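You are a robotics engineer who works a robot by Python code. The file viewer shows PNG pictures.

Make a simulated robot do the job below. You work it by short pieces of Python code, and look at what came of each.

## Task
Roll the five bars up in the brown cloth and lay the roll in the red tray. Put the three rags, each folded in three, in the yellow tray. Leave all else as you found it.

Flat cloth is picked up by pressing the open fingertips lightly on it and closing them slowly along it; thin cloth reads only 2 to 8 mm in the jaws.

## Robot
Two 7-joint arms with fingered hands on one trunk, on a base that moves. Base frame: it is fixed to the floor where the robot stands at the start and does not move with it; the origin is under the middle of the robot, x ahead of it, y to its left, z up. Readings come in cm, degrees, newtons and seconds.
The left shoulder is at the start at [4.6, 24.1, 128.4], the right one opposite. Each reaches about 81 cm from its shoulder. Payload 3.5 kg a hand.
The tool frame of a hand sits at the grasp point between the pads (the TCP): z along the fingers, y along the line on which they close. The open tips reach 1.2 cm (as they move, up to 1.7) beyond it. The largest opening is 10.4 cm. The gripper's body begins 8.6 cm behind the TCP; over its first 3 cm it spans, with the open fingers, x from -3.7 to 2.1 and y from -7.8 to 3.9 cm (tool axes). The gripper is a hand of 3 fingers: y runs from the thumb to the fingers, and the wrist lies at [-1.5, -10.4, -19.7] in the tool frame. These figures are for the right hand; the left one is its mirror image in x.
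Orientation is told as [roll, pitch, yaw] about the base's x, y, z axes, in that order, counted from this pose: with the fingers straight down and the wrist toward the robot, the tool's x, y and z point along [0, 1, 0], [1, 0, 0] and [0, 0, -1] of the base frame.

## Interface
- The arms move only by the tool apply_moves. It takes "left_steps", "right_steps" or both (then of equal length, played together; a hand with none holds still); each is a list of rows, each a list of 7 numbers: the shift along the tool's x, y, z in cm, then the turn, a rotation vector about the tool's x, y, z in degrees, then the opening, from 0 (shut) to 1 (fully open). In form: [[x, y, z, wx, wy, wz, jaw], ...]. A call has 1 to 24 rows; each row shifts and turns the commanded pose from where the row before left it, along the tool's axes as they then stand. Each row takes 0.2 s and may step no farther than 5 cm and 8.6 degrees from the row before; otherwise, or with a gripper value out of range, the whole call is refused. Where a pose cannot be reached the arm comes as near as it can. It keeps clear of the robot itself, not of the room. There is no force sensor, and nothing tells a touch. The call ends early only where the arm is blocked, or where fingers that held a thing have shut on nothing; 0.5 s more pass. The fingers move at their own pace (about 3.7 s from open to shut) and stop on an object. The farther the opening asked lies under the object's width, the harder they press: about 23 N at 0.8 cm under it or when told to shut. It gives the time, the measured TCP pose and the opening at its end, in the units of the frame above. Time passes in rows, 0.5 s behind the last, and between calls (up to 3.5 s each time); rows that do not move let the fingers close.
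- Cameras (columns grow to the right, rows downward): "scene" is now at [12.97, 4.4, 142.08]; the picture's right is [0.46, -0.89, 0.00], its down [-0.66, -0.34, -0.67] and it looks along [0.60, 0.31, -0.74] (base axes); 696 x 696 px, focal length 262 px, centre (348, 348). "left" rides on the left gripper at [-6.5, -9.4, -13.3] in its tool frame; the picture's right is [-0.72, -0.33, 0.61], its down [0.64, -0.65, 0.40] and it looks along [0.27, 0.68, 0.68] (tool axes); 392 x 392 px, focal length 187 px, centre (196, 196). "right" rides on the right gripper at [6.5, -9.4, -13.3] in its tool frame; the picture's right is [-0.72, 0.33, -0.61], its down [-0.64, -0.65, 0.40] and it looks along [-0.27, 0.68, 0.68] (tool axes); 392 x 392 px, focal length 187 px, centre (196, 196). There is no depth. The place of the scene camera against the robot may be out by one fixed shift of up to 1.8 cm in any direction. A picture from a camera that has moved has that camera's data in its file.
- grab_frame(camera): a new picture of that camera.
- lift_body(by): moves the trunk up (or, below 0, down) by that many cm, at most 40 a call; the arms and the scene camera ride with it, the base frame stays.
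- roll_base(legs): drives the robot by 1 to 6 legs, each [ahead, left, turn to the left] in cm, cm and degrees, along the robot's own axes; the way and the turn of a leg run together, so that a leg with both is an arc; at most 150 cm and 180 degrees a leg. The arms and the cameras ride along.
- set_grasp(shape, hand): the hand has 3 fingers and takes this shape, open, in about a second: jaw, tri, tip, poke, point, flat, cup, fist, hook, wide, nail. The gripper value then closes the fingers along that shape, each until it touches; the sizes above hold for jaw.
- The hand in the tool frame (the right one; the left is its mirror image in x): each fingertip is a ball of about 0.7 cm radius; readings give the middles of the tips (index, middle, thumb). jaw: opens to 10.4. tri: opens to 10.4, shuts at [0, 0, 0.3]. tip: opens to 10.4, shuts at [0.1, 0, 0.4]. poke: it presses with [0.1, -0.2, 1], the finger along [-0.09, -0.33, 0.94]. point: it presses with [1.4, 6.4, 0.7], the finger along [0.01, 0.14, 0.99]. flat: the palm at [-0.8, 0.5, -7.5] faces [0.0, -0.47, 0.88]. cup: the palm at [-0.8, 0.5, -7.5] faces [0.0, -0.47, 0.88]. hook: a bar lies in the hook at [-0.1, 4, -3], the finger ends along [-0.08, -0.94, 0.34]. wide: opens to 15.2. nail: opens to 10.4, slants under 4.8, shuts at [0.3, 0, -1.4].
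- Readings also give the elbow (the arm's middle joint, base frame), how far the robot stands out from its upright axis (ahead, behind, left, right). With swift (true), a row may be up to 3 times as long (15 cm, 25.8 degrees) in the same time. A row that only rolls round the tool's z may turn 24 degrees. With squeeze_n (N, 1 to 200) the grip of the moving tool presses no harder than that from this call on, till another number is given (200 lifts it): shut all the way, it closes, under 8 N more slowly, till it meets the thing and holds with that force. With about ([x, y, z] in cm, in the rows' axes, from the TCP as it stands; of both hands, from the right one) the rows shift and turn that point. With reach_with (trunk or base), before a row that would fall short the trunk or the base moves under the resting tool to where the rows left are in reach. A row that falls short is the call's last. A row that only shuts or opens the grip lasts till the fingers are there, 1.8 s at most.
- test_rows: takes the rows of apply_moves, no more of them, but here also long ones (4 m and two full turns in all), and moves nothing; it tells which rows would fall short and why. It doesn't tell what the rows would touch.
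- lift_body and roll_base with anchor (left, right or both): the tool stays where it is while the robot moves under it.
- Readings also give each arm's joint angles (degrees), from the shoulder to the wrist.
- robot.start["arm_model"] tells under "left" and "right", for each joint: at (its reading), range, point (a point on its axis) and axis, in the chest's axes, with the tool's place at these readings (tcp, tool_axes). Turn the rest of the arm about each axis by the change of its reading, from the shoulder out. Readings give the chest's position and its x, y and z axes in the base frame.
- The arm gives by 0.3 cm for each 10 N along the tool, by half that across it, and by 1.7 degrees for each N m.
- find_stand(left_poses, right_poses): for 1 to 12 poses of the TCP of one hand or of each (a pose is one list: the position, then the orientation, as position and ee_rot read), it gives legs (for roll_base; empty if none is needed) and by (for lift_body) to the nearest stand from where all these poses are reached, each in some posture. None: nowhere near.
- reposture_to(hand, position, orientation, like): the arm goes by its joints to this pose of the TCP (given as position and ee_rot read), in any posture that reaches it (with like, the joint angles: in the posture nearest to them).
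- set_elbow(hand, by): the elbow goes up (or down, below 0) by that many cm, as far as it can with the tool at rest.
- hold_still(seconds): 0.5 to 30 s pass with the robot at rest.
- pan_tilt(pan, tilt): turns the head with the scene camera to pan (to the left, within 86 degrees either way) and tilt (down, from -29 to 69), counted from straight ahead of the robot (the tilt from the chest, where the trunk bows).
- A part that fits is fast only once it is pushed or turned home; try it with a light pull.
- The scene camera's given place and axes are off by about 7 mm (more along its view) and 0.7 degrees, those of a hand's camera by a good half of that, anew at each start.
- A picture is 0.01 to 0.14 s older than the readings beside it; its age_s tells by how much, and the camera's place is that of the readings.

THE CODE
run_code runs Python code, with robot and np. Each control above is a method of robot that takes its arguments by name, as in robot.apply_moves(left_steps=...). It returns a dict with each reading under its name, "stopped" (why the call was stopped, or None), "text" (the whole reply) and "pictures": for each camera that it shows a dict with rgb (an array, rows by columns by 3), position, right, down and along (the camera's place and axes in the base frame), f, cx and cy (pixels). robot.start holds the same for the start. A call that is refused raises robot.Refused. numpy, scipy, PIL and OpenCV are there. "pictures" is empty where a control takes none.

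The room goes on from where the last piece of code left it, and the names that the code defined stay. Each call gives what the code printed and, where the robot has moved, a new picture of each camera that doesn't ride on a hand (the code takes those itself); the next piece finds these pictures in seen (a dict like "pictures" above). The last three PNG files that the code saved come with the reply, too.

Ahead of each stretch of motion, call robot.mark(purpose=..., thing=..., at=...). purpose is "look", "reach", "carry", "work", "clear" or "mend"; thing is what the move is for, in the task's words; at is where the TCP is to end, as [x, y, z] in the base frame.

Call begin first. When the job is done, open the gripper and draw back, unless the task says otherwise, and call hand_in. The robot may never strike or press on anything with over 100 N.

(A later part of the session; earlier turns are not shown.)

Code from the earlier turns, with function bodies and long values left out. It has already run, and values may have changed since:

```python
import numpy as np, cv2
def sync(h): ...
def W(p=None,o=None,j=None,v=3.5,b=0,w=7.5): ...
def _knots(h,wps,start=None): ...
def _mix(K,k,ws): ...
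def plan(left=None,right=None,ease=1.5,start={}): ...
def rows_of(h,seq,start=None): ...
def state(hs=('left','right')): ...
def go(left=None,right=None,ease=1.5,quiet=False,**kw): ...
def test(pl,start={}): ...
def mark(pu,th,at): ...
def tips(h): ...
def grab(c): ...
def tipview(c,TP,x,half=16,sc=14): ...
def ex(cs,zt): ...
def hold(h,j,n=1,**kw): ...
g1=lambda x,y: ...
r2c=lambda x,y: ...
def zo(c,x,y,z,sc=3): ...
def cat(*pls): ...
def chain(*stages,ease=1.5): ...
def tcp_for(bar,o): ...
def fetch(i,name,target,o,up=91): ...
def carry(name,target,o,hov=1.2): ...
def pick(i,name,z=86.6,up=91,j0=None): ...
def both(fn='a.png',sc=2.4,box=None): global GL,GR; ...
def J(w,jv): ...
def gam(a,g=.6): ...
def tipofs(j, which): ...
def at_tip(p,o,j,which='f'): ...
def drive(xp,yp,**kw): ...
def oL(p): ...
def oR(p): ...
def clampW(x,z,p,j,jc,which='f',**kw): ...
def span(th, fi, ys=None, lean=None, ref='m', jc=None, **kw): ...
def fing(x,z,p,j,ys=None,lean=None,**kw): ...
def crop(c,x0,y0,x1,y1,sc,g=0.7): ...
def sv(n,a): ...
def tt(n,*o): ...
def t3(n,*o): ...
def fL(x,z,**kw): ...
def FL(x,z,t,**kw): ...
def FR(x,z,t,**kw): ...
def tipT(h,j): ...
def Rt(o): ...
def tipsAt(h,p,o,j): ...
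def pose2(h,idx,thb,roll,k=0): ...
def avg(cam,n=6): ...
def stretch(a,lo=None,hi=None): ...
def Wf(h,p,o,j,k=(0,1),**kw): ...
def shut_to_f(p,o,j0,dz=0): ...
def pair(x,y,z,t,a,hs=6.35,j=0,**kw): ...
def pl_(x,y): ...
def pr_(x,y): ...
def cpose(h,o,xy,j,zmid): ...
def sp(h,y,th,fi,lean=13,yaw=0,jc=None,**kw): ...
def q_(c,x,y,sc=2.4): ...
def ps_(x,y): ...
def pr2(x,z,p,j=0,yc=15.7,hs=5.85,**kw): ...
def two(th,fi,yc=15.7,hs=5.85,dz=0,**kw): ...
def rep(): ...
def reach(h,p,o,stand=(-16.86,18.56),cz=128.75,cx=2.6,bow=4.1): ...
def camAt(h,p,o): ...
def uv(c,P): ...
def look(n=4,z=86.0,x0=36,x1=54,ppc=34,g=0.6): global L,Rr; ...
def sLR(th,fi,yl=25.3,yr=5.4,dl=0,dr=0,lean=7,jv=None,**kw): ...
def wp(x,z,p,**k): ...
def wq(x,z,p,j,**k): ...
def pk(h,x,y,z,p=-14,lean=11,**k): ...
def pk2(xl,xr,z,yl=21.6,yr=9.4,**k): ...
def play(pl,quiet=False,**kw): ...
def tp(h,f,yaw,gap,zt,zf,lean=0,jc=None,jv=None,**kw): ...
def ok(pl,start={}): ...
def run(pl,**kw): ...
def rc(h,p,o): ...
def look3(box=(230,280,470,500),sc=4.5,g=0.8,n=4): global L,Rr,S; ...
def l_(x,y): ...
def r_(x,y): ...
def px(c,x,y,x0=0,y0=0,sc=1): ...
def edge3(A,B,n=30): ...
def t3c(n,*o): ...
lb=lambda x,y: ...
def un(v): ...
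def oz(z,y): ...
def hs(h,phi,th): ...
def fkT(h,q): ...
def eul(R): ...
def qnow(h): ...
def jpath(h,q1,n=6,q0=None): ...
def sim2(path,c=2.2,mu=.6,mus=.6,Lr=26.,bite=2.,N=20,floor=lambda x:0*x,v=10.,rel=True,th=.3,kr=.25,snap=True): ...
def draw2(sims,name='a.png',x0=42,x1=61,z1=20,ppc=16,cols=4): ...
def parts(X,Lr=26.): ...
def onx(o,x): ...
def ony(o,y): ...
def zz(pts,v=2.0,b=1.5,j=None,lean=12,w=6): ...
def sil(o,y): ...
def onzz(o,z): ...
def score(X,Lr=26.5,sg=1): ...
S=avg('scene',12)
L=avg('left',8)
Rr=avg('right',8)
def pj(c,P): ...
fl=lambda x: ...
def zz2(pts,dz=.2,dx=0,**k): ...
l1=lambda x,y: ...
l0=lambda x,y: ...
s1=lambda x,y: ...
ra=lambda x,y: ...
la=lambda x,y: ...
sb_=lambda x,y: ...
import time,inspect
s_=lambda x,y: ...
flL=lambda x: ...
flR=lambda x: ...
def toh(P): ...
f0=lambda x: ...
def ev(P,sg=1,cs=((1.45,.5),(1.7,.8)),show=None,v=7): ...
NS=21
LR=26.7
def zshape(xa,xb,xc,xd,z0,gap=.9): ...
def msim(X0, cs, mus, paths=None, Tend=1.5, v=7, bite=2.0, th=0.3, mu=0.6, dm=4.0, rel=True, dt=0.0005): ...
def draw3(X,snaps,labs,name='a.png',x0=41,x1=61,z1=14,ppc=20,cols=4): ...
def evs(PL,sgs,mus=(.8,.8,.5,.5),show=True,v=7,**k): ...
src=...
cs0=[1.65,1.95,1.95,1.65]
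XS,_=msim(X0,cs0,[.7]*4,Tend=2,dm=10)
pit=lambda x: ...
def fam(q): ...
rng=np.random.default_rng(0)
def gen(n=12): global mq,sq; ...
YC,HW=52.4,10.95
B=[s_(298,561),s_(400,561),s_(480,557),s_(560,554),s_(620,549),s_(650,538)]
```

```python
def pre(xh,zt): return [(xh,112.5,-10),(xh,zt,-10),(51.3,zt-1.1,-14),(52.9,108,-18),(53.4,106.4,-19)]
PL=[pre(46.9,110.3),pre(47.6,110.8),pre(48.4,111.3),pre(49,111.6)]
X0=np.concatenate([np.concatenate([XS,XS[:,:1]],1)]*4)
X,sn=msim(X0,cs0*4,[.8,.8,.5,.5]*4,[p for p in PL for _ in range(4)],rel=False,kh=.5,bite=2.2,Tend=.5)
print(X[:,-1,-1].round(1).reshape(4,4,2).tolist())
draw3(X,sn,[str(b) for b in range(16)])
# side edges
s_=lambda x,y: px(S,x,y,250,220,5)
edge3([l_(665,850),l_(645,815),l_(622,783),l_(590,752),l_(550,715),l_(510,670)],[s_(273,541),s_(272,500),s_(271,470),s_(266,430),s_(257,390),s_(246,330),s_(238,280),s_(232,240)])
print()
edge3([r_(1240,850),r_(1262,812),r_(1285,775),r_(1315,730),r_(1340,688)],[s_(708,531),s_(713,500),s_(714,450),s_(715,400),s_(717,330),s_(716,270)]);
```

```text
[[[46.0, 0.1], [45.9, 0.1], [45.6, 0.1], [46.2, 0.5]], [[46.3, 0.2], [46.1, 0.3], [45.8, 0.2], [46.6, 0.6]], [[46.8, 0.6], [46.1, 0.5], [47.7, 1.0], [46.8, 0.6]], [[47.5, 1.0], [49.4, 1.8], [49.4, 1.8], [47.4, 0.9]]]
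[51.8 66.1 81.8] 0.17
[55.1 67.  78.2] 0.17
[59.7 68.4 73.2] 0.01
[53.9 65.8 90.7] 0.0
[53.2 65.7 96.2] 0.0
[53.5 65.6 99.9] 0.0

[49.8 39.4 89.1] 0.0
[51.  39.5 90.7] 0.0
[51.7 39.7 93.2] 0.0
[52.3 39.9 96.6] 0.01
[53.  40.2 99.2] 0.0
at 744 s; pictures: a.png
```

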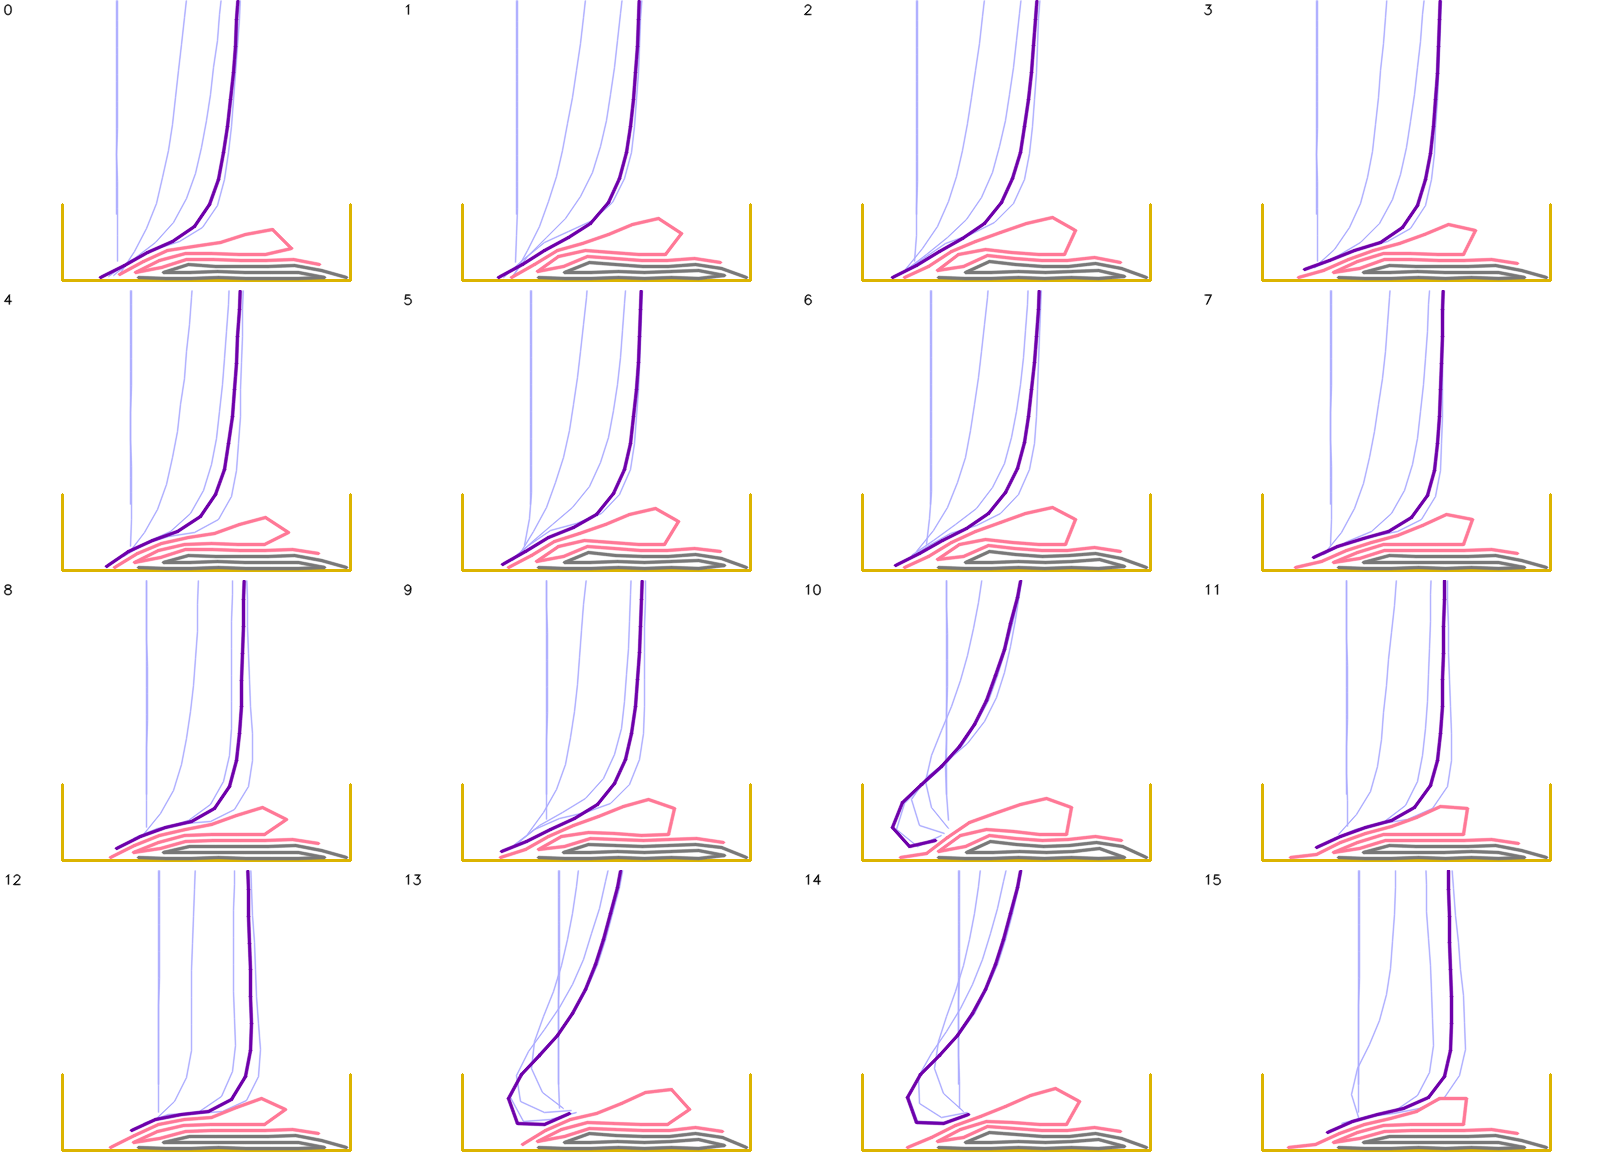

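```python
src2=src.replace("def msim(","def msim2(").replace("kh=0.)","kh=.5,kn=1)").replace("H0=C-D*(bite-.4);H1=H0+D*ll","H1=C+D*(.4+kn*ll-bite);H0=H1-D*ll")
src2=src2.replace("        X[:,-1,0]=H0[:,0];X[:,-1,1]=H1[:,0]\n        for i in range(2,NS): X[:,-1,i]=X[:,-1,i-1]+[0,-ll]\n","")
src2=src2.replace("X[hd,-1,1]=H1[hd,it];V[hd,-1,1]=0;V[hd,-1,0]+=(H0[hd,it]-X[hd,-1,0])","X[hd,-1,kn]=H1[hd,it];V[hd,-1,kn]=0;V[hd,-1,kn-1]+=(H0[hd,it]-X[hd,-1,kn-1])")
exec(src2)
from scipy.optimize import brentq
def init(stack,hand,xe,bite):
    pk=stack[1][12:][::-1];pk=pk[:np.argmax(pk[:,1])+1];su=lambda x:np.interp(x,pk[:,0],pk[:,1])+.35
    def cur(xb):
        top=np.array([hand[0]+.1,hand[1]-84.3-.4]);a=np.array([xe+1.5,su(xe+1.5)]);t=np.linspace(0,1,80)[:,None]
        c1=np.array([xb,su(xb)+1]);c2=np.array([xb,su(xb)+.2])
        P=np.vstack([top+[-.2,bite],(1-t)**3*top+3*t*(1-t)**2*c1+3*t*t*(1-t)*c2+t**3*a,[xe,su(xe)]]);return P,np.r_[0,np.cumsum(np.linalg.norm(np.diff(P,axis=0),axis=1))]
    xb=brentq(lambda x:cur(x)[1][-1]-LR,48,65);P,s=cur(xb);u=np.linspace(0,LR,NS)
    return np.vstack([stack,np.c_[np.interp(u,s,P[:,0]),np.interp(u,s,P[:,1])][None]])
CS=[1.65,1.95,1.95,1.65];MS=[1.3,1.3,.7,.7]
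SD={'L':dict(hand=(53.7,105.8),xe=47.3,bite=2.8,kn=2,st=[0,1,1,0]),'R':dict(hand=(53.2,106.9),xe=48.6,bite=1.8,kn=1,st=[3,2,2,3])}
XX=[]
for k,d in SD.items():
    X0=np.array([init(XS[i],d['hand'],d['xe'],d['bite']) for i in d['st']])
    d['X'],sn=msim2(X0,CS,MS,[[d['hand']+(-19,)]*2]*4,rel=False,bite=d['bite'],kn=d['kn'],Tend=.5,dm=15)
    print(d['X'][:,-1,-1].round(1).tolist());XX+=list(d['X'])
draw3(XX,[[]]*8,list('LLLLRRRR'))
```

```text
[[46.8, 0.5], [47.0, 1.7], [47.1, 1.0], [46.7, 0.4]]
[[48.5, 1.5], [48.4, 2.0], [48.4, 2.0], [48.5, 1.6]]
at 744 s; pictures: a.png
```

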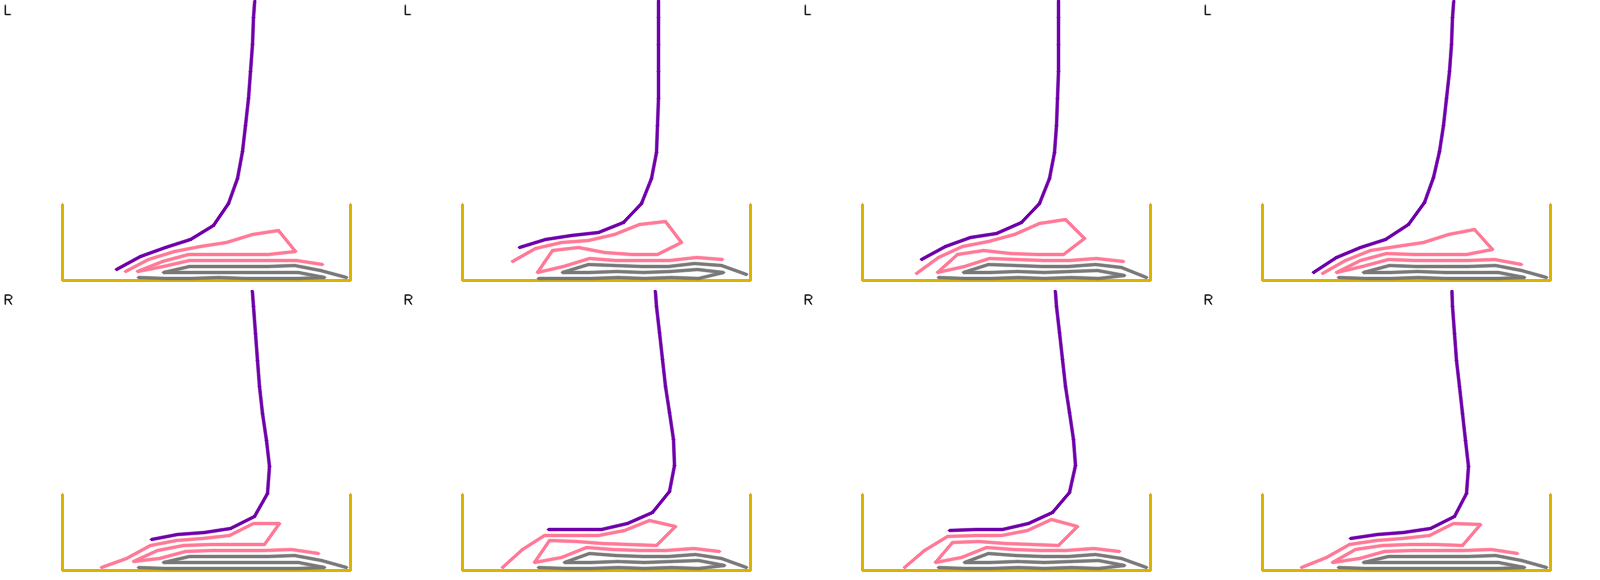

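```python
def fam2(q,hand):
    x1,z1,x2,z2,x3,z3=q
    P=[hand,(x1,min(hand[1]-.8,z1+2.5)),(x1-.4,z1),((x1+x2)/2+.3,(z1+z2)/2-.2),(x2,z2),(x2+.4,z2-1.8),((x2+x3)/2+.5,(z2-1.8+z3)/2+.3),(x3,z3)]
    return [(round(float(x),1),round(float(z),1),round(pit(x))) for x,z in P]
def ev2(k,Q,show=False):
    d=SD[k];n=len(Q)
    X,sn=msim2(np.concatenate([d['X']]*n),CS*n,MS*n,[fam2(q,d['hand']) for q in Q for _ in range(4)],bite=d['bite'],kn=d['kn'],Tend=1.)
    sc=np.array([score(X[b,-1],LR) for b in range(len(X))]).reshape(-1,4)
    return (sc,X,sn) if show else sc
ST={'L':dict(m=np.array([54.3,102.5,47.3,95.2,53.6,89.2]),s=np.array([.6,.8,.7,.8,.7,.3]),H=[]),'R':dict(m=np.array([54.6,104,48.3,96.3,55.3,89.2]),s=np.array([.6,.8,.7,.8,.7,.3]),H=[])}
def gen2(k,n=14):
    t=ST[k];Q=t['m']+t['s']*rng.standard_normal((n,6));Q[0]=t['m'];Q[:,5]=np.clip(Q[:,5],88.6,90.5);Q[:,4]=np.minimum(Q[:,4],56)
    sc=ev2(k,Q)
    for q,s in zip(Q,sc): t['H'].append((s.mean()+.3*s.max(),q,s))
    b=sorted(t['H'][-3*n:],key=lambda h:h[0])[:6];Bq=np.array([h[1] for h in b]);t['m']=Bq.mean(0);t['s']=.7*t['s']+.3*np.maximum(Bq.std(0),.2)
    print(k,sc[0],b[0][1].round(1),b[0][2],t['m'].round(1))
t0=time.time();gen2('L');gen2('R');print(time.time()-t0)
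```

```text
L [1.04 1.28 1.37 1.09] [ 53.4 104.2  46.4  95.9  52.8  89.5] [0.34 0.58 0.79 0.78] [ 54.2 103.2  47.   95.8  53.3  89.1]
R [1.07 1.53 1.56 0.92] [ 55.8 105.5  47.1  96.2  55.5  89. ] [0.4  0.7  0.64 0.41] [ 54.9 104.3  48.   96.3  55.6  89. ]
106.32654142379761
at 744 s; pictures: none, as the robot has not moved
```

```python
gen2('L');gen2('R')
```

```text
L [0.53 0.82 0.87 0.61] [ 53.4 104.2  46.4  95.9  52.8  89.5] [0.34 0.58 0.79 0.78] [ 54.  103.4  46.8  95.8  53.   89.1]
R [0.63 1.32 1.38 0.61] [ 55.8 105.5  47.1  96.2  55.5  89. ] [0.4  0.7  0.64 0.41] [ 55.  104.5  47.3  96.5  55.8  89. ]
at 744 s; pictures: none, as the robot has not moved
```

```python
gen2('L');gen2('R')
XX=[];SN=[]
for k in 'LR':
    for h in sorted(ST[k]['H'],key=lambda h:h[0])[:10]: print(k,round(h[0],2),h[1].round(1),h[2])
    sc,X,sn=ev2(k,[ST[k]['m']],True);XX+=list(X);SN+=sn
    print(fam2(ST[k]['m'],SD[k]['hand']),sc)
    for x in X: print(parts(x[-1],LR))
draw3(XX,SN,list('LLLLRRRR'))
```

```text
L [0.65 0.35 0.47 0.64] [ 54.3 104.9  46.9  96.2  52.6  89.5] [0.6  0.22 0.27 0.56] [ 53.9 103.7  46.6  95.7  52.9  89.2]
R [0.46 0.6  0.52 0.5 ] [ 55.  104.5  47.3  96.5  55.8  89. ] [0.46 0.6  0.52 0.5 ] [ 55.1 104.9  47.2  96.3  55.6  89. ]
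L 0.59 [ 54.3 104.9  46.9  96.2  52.6  89.5] [0.6  0.22 0.27 0.56]
L 0.62 [ 53.8 103.4  46.2  95.6  52.2  88.9] [0.3  0.53 0.59 0.36]
L 0.72 [ 54.  103.4  46.8  95.8  53.   89.1] [0.65 0.35 0.47 0.64]
L 0.86 [ 53.4 104.2  46.4  95.9  52.8  89.5] [0.34 0.58 0.79 0.78]
L 0.97 [ 54.2 103.2  47.   95.8  53.3  89.1] [0.53 0.82 0.87 0.61]
L 1.01 [ 53.7 102.9  46.5  95.   53.4  89. ] [0.69 0.78 0.81 0.77]
L 1.06 [ 54.1 103.5  46.9  95.3  52.7  89.3] [0.47 1.15 0.93 0.33]
L 1.08 [ 53.3 103.4  46.4  96.1  53.   89.3] [0.86 0.78 0.83 0.82]
L 1.21 [ 54.9 102.9  47.2  96.1  52.6  89.6] [0.52 1.3  1.14 0.34]
L 1.29 [ 53.5 103.7  46.1  95.5  53.3  88.7] [0.95 0.8  1.15 0.87]
[(53.7, 105.8, -20), (53.9, 105.0, -20), (53.5, 103.7, -20), (50.6, 99.5, -14), (46.6, 95.7, -10), (47.0, 93.9, -10), (50.3, 91.9, -13), (52.9, 89.2, -18)] [[0.66 0.31 0.34 0.65]]
([9.3, 8.0, 9.3], [55.2, 46.2, 54.0, 45.0], np.float64(2.7))
([9.3, 8.0, 9.3], [54.8, 46.3, 53.9, 45.4], np.float64(3.6))
([9.3, 8.0, 9.3], [54.1, 45.5, 52.8, 44.8], np.float64(3.7))
([9.3, 8.0, 9.3], [55.1, 46.2, 53.9, 44.9], np.float64(2.7))
R 0.7 [ 55.  104.5  47.3  96.5  55.8  89. ] [0.46 0.6  0.52 0.5 ]
R 0.74 [ 54.7 103.7  47.   96.1  55.7  89. ] [0.43 0.64 0.65 0.46]
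R 0.75 [ 55.8 105.5  47.1  96.2  55.5  89. ] [0.4  0.7  0.64 0.41]
R 0.76 [ 55.2 105.9  46.9  95.3  55.6  89. ] [0.25 0.77 0.65 0.44]
R 0.76 [ 54.8 105.1  47.3  96.5  55.5  89. ] [0.39 0.7  0.69 0.42]
R 0.77 [ 55.2 104.8  47.5  96.9  55.7  89. ] [0.44 0.65 0.63 0.56]
R 0.82 [ 54.8 104.6  47.7  96.8  55.9  89. ] [0.45 0.73 0.69 0.52]
R 0.82 [ 54.5 104.9  47.3  96.5  55.4  89.2] [0.38 0.78 0.74 0.43]
R 0.84 [ 54.9 104.8  47.3  96.5  55.3  89. ] [0.33 0.83 0.81 0.39]
R 0.87 [ 54.9 104.   47.4  97.   55.3  89. ] [0.49 0.78 0.8  0.46]
[(53.2, 106.9, -19), (55.1, 106.1, -23), (54.7, 104.9, -22), (51.4, 100.4, -15), (47.2, 96.3, -10), (47.6, 94.5, -10), (51.9, 92.0, -16), (55.6, 89.0, -23)] [[0.38 0.7  0.61 0.43]]
([9.3, 8.0, 9.3], [58.3, 49.4, 57.1, 49.2], np.float64(3.4))
([8.0, 9.3, 9.3], [57.0, 49.5, 58.2, 49.2], np.float64(3.8))
([8.0, 9.3, 9.3], [56.7, 49.1, 57.8, 49.0], np.float64(3.8))
([9.3, 8.0, 9.3], [57.8, 48.8, 56.4, 48.5], np.float64(3.4))
at 744 s; pictures: a.png
```

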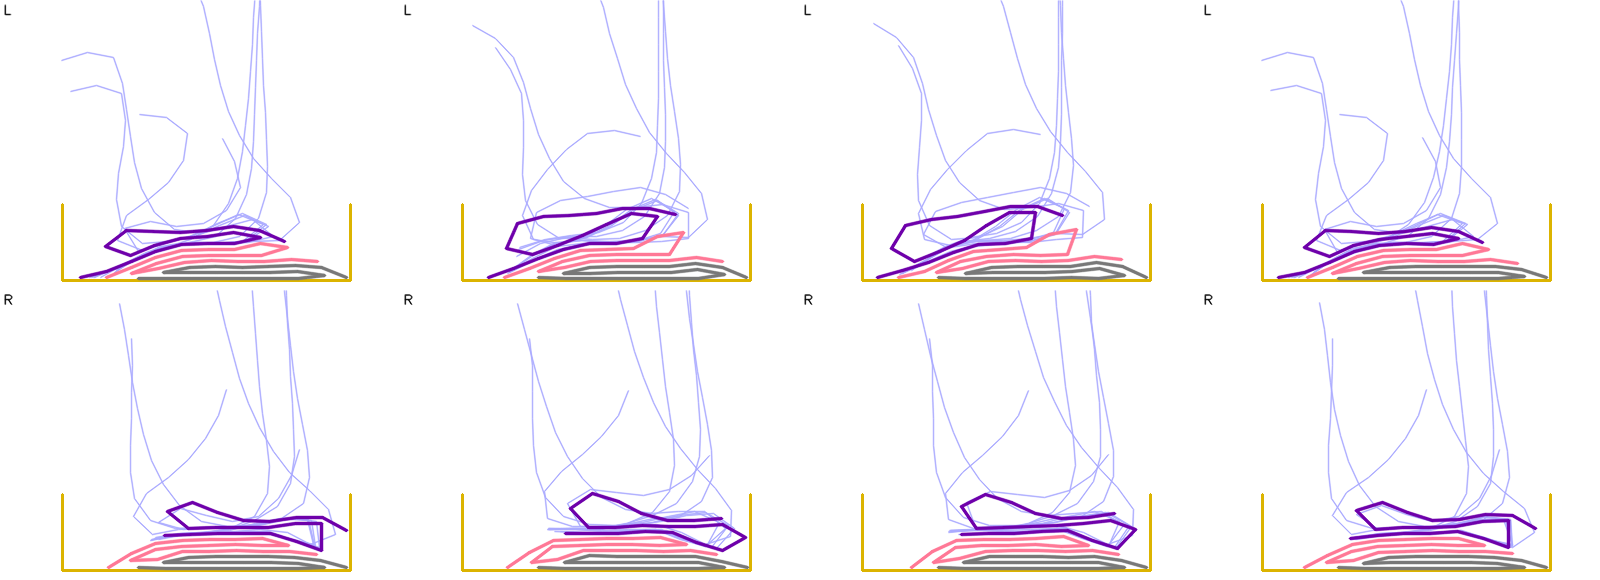

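```python
def lr(Lp,Rp,**k): return dict(left=zz(Lp,**k)['left'],right=zz(Rp,**k)['right'])
mark('work','purple rag',(47.2,YC+HW,95.8))
r=run(plan(**lr([(54.2,104.8,-20),(53.8,103.3,-20),(50.8,99.3,-14),(47.2,95.7,-10)],[(54.7,105.9,-21),(54.4,104.4,-21),(51.3,100.3,-14),(47.6,96.6,-10)],v=1.3,b=1)),squeeze_n=7)
look3((250,220,450,420),5)
```

```text
rows 12 clock 746.9 wall 11
  left [47.32 63.45 95.62] [-12.2 -10.1   0.2] grip 0.0 dP [ 0.12  0.1  -0.08] dR 0.3 q [ 68  27 -80  75  32 -46  68] elb [ 13.  87. 117.]
  right [47.57 41.29 96.57] [ 11.9 -10.   -0.1] grip 0.0 dP [-0.03 -0.16 -0.03] dR 0.2 q [ 64  26 -70  76  31 -50  61] elb [ 13.  18. 115.]
cams [ 35.5  59.9 108. ] [ 35.9  45.  109.1]
at 747 s; pictures: scene, b.png, a.png
```

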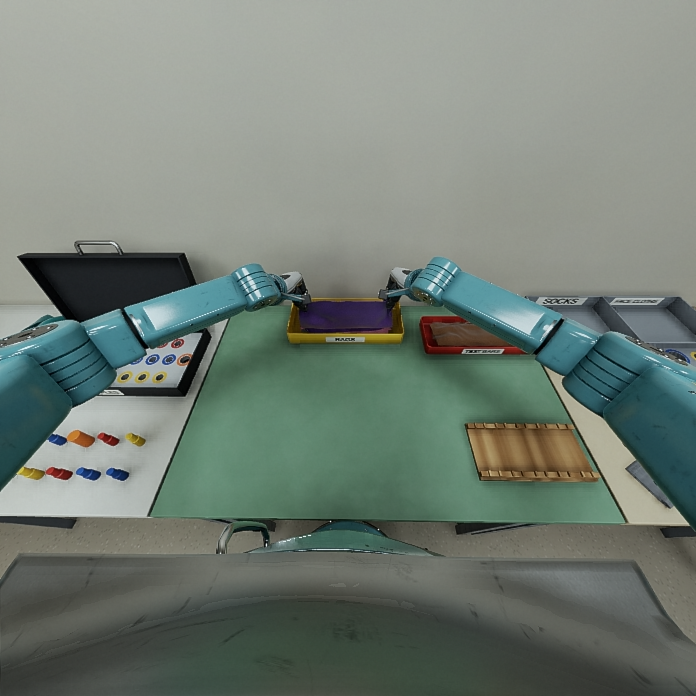

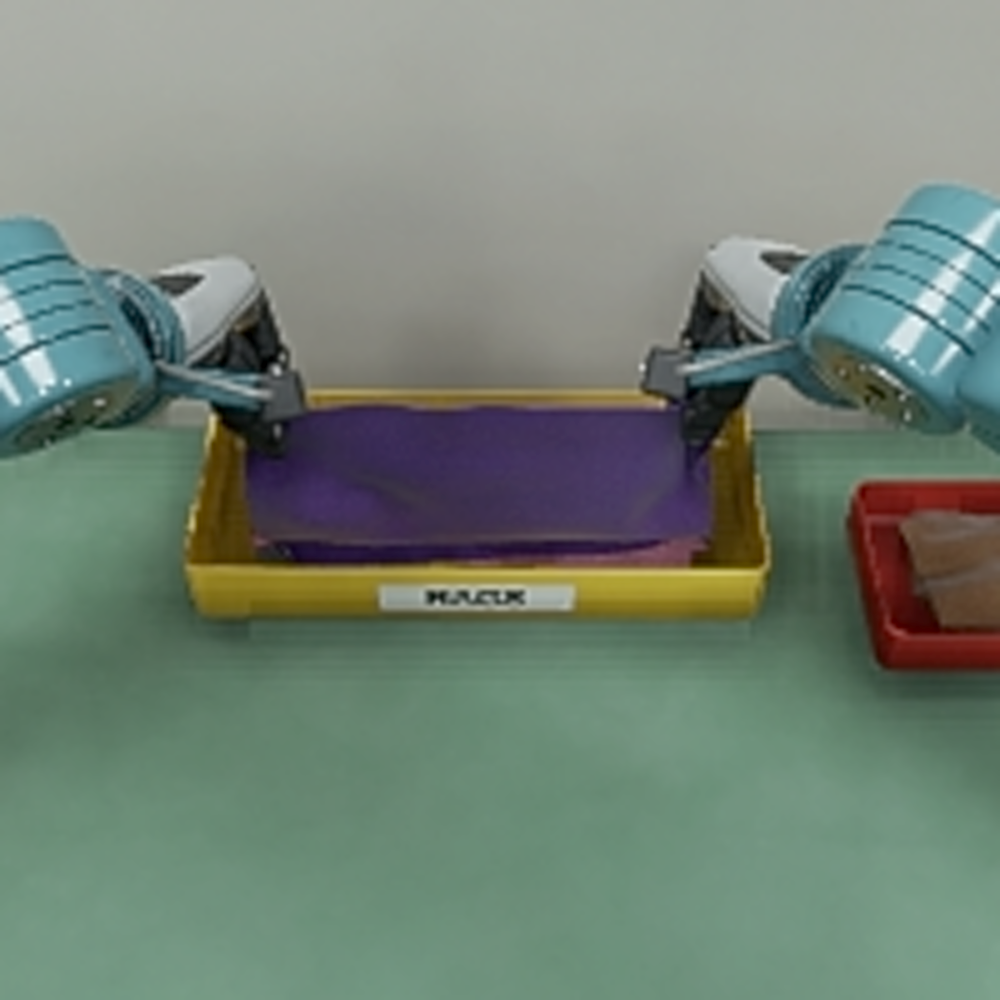

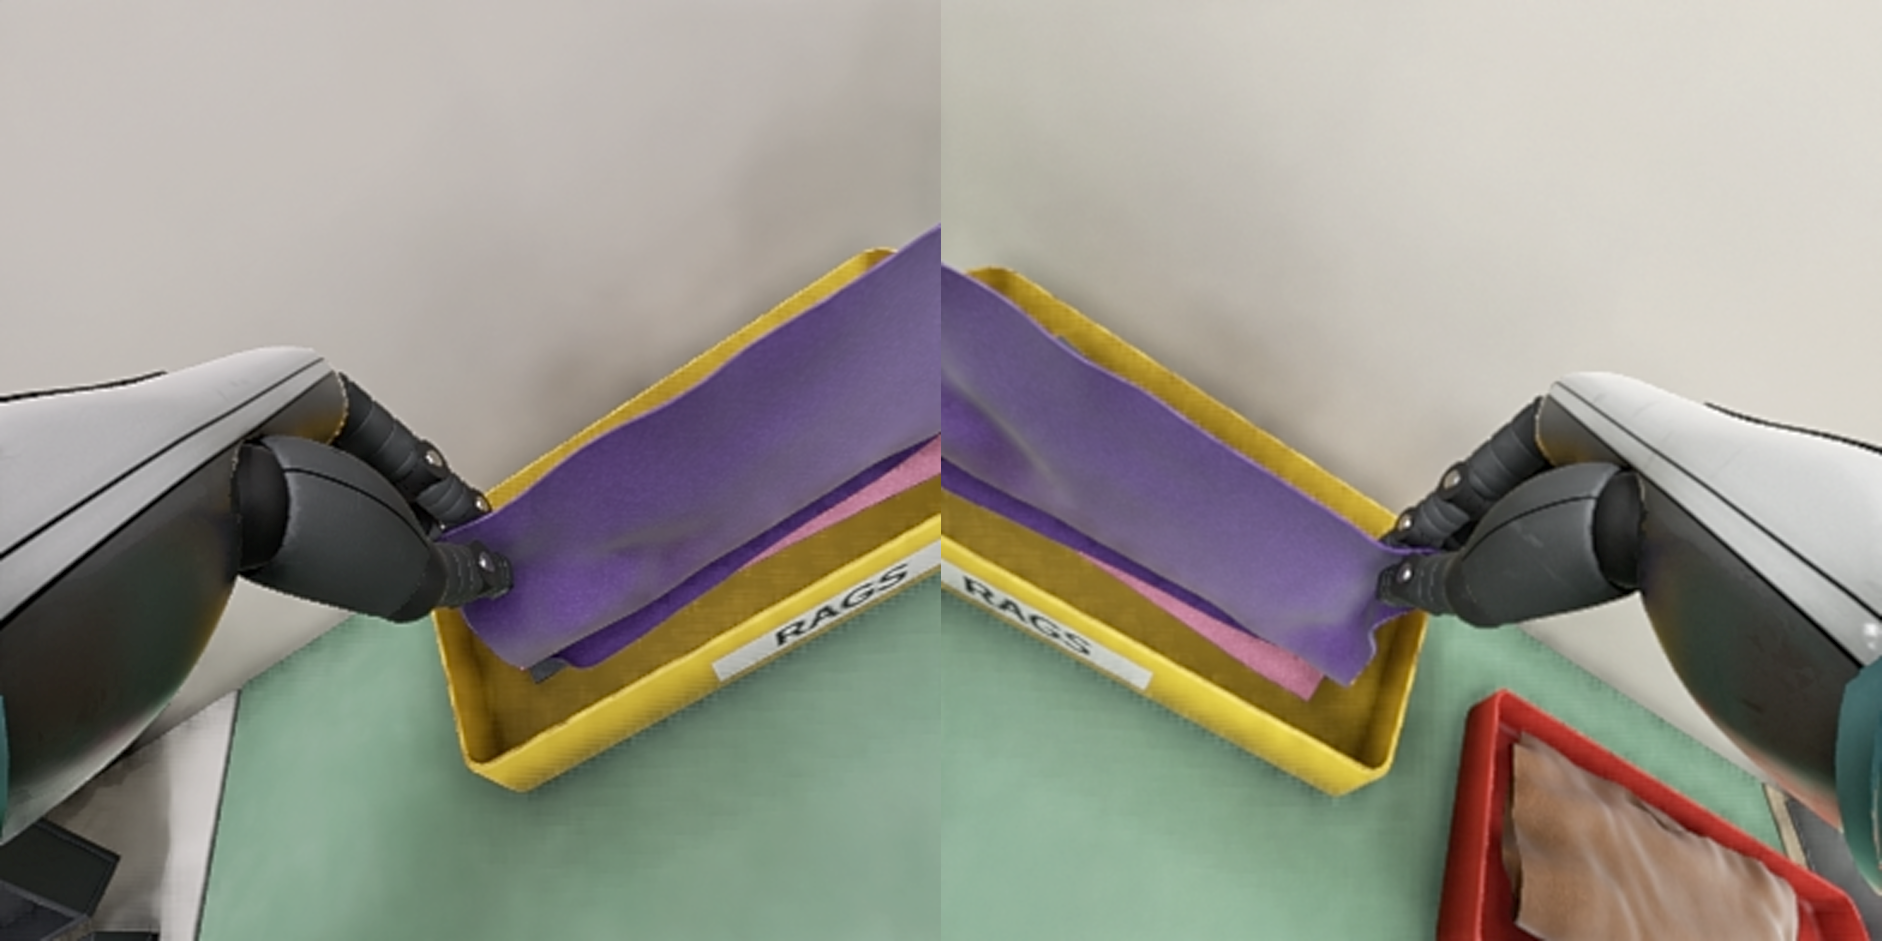

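```python
s_=lambda x,y: px(S,x,y,250,220,5)
B=[s_(253,535),s_(300,541),s_(400,543),s_(480,545),s_(560,540),s_(640,539),s_(712,536)]
edge3([l_(524,668),l_(600,628),l_(700,567),l_(800,507),l_(900,452),r_(1000,487),r_(1100,548),r_(1200,603),r_(1300,655),r_(1350,686)],B)
print()
B=[s_(285,553),s_(300,561),s_(400,561),s_(480,557),s_(560,554),s_(620,549),s_(650,542)]
edge3([l_(590,666),l_(680,610),l_(800,540),r_(1100,558),r_(1200,614)],B)
sv('a.png',np.hstack([crop(L,180,200,300,300,8,.7),crop(Rr,90,200,210,300,8,.7)]))
for k,P in (('L',[(53.7,105.8,-19),(54.2,104.8,-20),(53.8,103.3,-20),(50.8,99.3,-14),(47.3,95.6,-10)]),('R',[(53.2,106.9,-19),(54.7,105.9,-21),(54.4,104.4,-21),(51.3,100.3,-14),(47.6,96.6,-10)])):
    d=SD[k];d['X2'],_=msim2(d['X'],CS,MS,[P]*4,rel=False,bite=d['bite'],kn=d['kn'],Tend=.5)
draw3(np.concatenate([SD['L']['X2'],SD['R']['X2']]),[[]]*8,list('LLLLRRRR'),name='b.png')
```

```text
[47.5 65.8 87. ] 0.0
[47.7 61.6 86.3] 0.04
[48.5 55.8 85.3] 0.02
[48.5 50.3 85.5] 0.01
[47.8 46.  86.4] 0.01
[47.8 58.5 86.1] 0.0
[47.8 53.2 86. ] 0.03
[47.3 47.6 87. ] 0.03
[47.7 42.1 86.7] 0.0
[47.1 39.5 87.6] 0.11

[46.5 63.  85.9] 0.04
[47.1 57.9 85.3] 0.02
[46.8 51.8 86.1] 0.02
[48.  53.3 84.7] 0.01
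[47.6 47.5 85.5] 0.01
at 747 s; pictures: a.png, b.png
```

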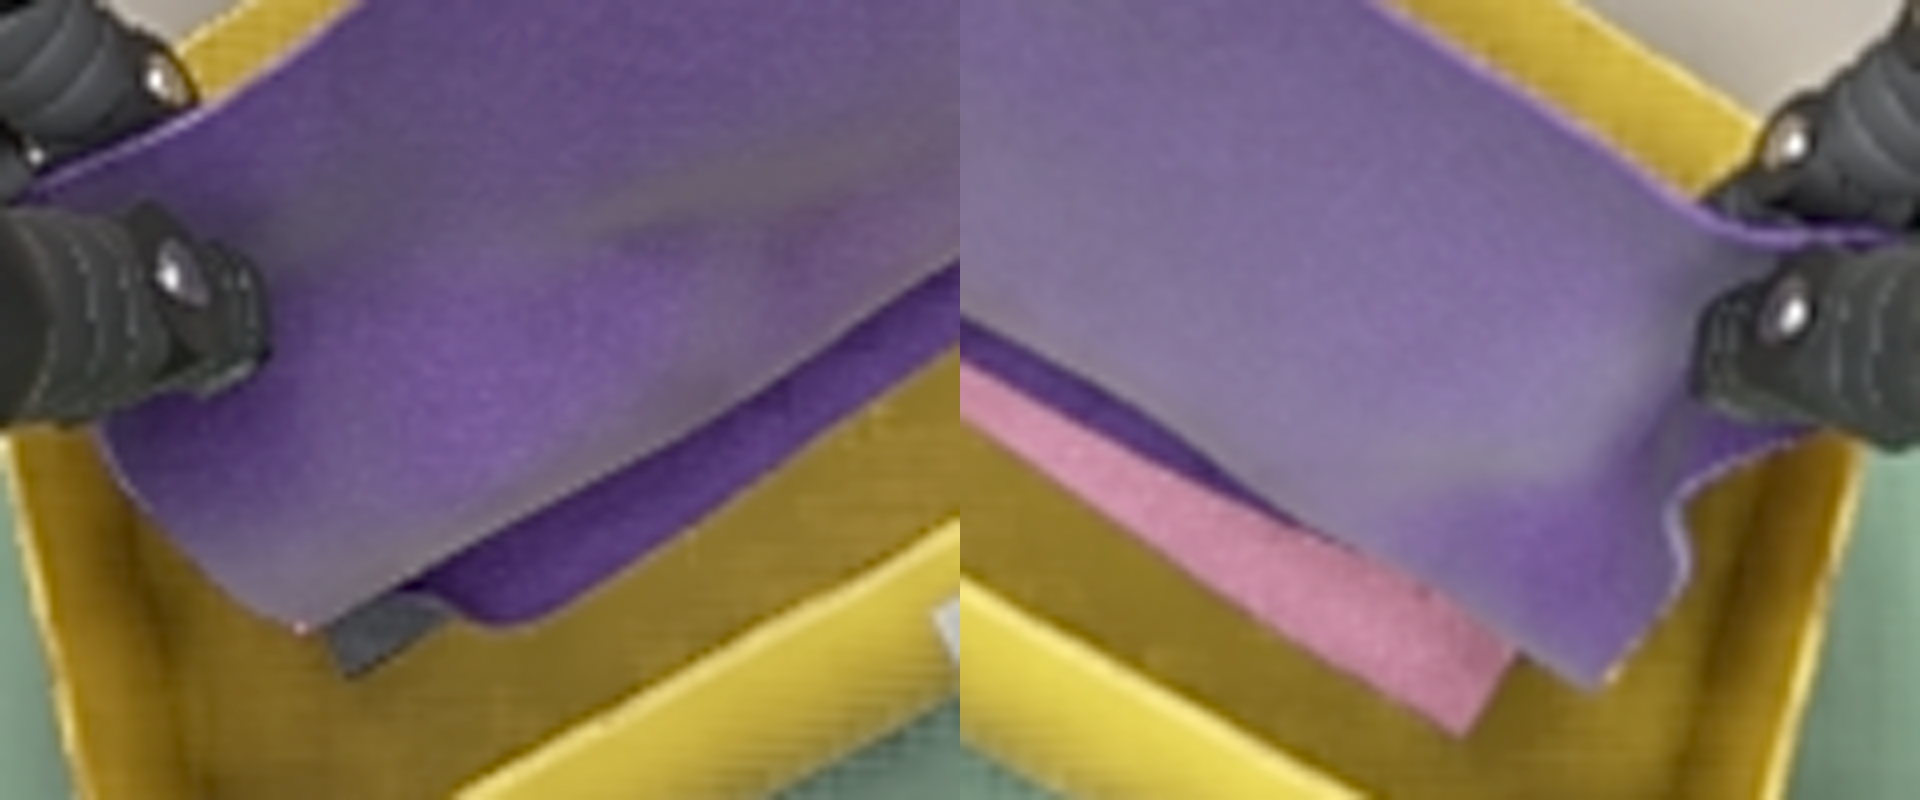

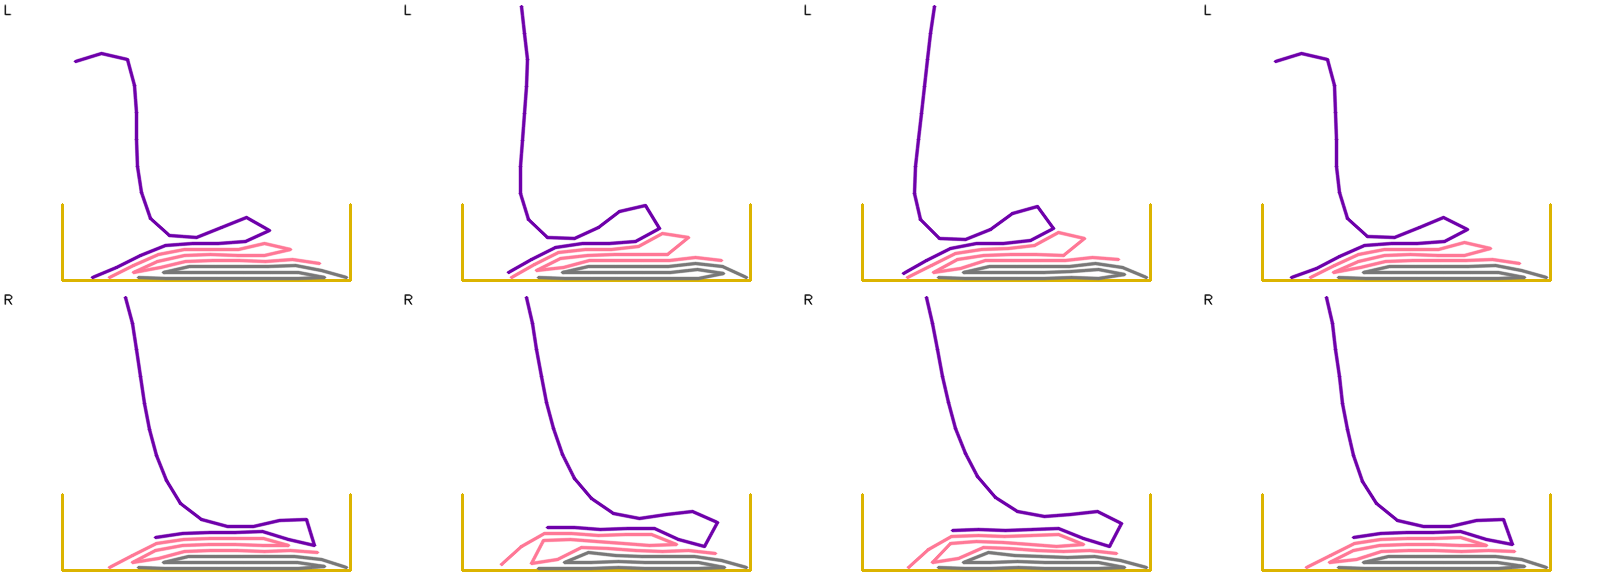

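```python
Lt=[l_(495,514),l_(560,463),l_(610,433),l_(690,390),l_(750,346),l_(830,298),l_(885,260),l_(938,226)]
Rt=[r_(943,265),r_(1000,290),r_(1060,340),r_(1130,380),r_(1200,428),r_(1290,485),r_(1380,543)]
edge3(Lt[2:],Rt);print()
# bend: intersect sight planes of the hand cameras and the scene camera, by y
for ob in [l_(600,628),l_(700,567),l_(800,507),l_(900,452),r_(1000,487),r_(1100,548),r_(1200,603),r_(1300,655)]:
    print([np.round(onzz(ob,z),1).tolist() for z in (86,87,88)])
for ob in [s_(300,541),s_(480,545),s_(640,539)]:
    print([np.round(onzz(ob,z),1).tolist() for z in (86,87,88)])
sv('a.png',crop(Rr,0,100,120,200,10,.6))
```

```text
[48.2 57.1 96.5] 0.0
[50.2 53.  94.3] 0.0
[48.  51.8 96.6] 0.0
[48.2 48.7 96.3] 0.0
[47.2 47.8 97.3] 0.0
[47.1 46.3 97.4] 0.0

[[47.9, 61.6, 86.0], [47.4, 61.6, 87.0], [46.8, 61.5, 88.0]]
[[48.1, 55.9, 86.0], [47.5, 56.1, 87.0], [46.9, 56.3, 88.0]]
[[48.2, 50.6, 86.0], [47.6, 51.0, 87.0], [47.0, 51.4, 88.0]]
[[48.1, 45.7, 86.0], [47.5, 46.4, 87.0], [46.9, 47.0, 88.0]]
[[47.9, 58.5, 86.0], [47.4, 58.0, 87.0], [46.9, 57.4, 88.0]]
[[47.7, 53.2, 86.0], [47.2, 52.9, 87.0], [46.7, 52.5, 88.0]]
[[47.8, 47.8, 86.0], [47.3, 47.7, 87.0], [46.8, 47.6, 88.0]]
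[[48.1, 42.0, 86.0], [47.6, 42.2, 87.0], [47.0, 42.3, 88.0]]
[[48.0, 63.6, 86.0], [47.1, 63.4, 87.0], [46.2, 63.1, 88.0]]
[[47.8, 52.9, 86.0], [46.9, 52.9, 87.0], [46.0, 52.9, 88.0]]
[[48.3, 43.5, 86.0], [47.4, 43.6, 87.0], [46.5, 43.7, 88.0]]
at 747 s; pictures: a.png
```

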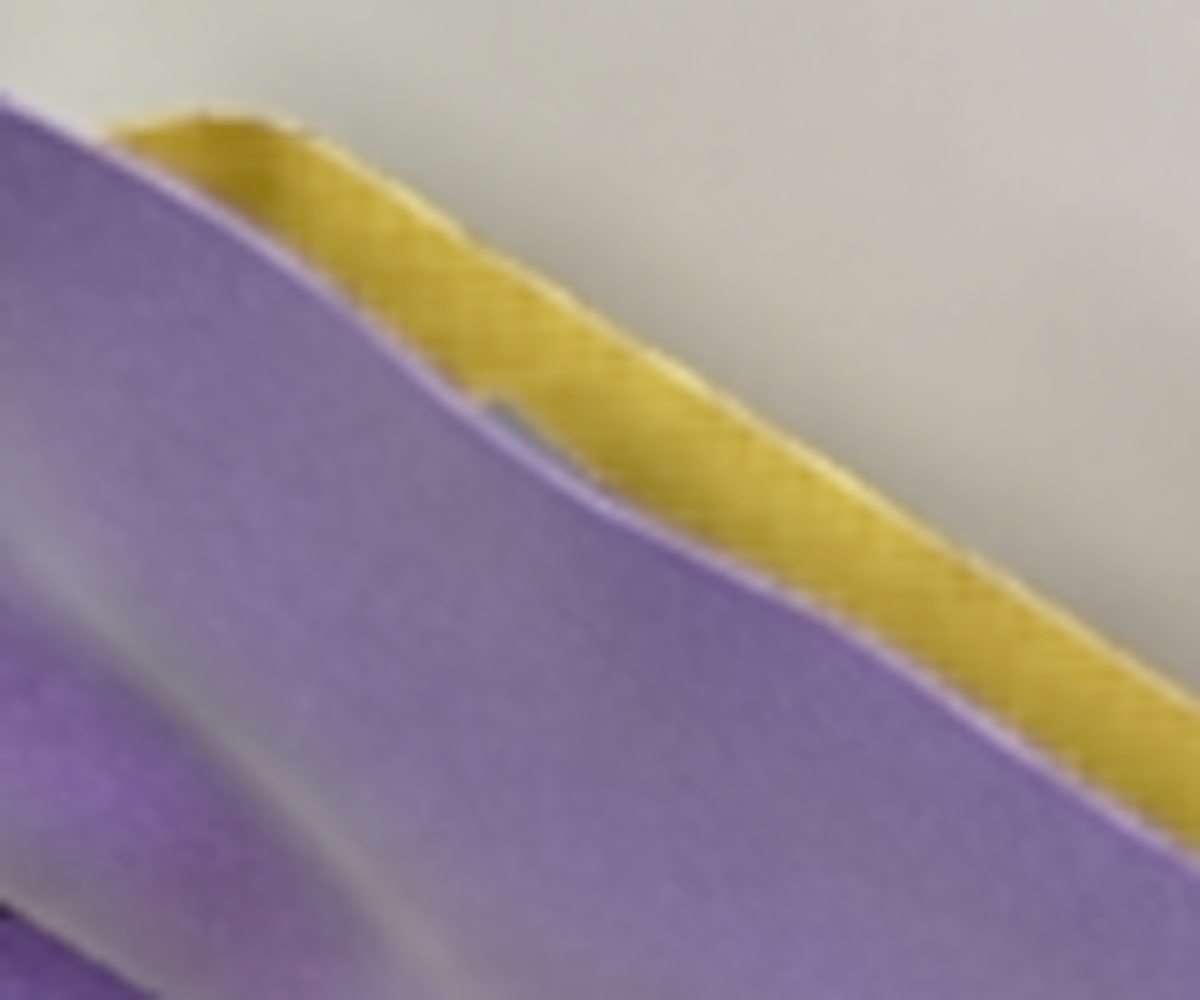

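```python
mark('work','purple rag',(52.9,YC+HW,89.4))
r=run(plan(**lr([(47.6,93.9,-10),(50.3,91.8,-13),(52.9,89.4,-18)],[(48.0,94.8,-10),(51.1,92.2,-14),(54.0,89.5,-20)],v=1.3,b=1)),squeeze_n=7)
look3((250,220,450,420),5)
```

```text
rows 10 clock 749.6 wall 8
  left [53.04 63.49 89.29] [-12.2 -18.1   0.1] grip 0.0 dP [ 0.14  0.14 -0.11] dR 0.2 q [ 63  13 -78  44  21 -23  67] elb [ 14.  80. 114.]
  right [53.92 41.36 89.44] [ 12.1 -19.8   0.1] grip 0.0 dP [-0.08 -0.09 -0.06] dR 0.3 q [ 60  10 -68  40  17 -22  61] elb [ 13.  25. 113.]
cams [ 39.6  60.  100. ] [40.2 45.  99.8]
at 750 s; pictures: scene, b.png, a.png
```

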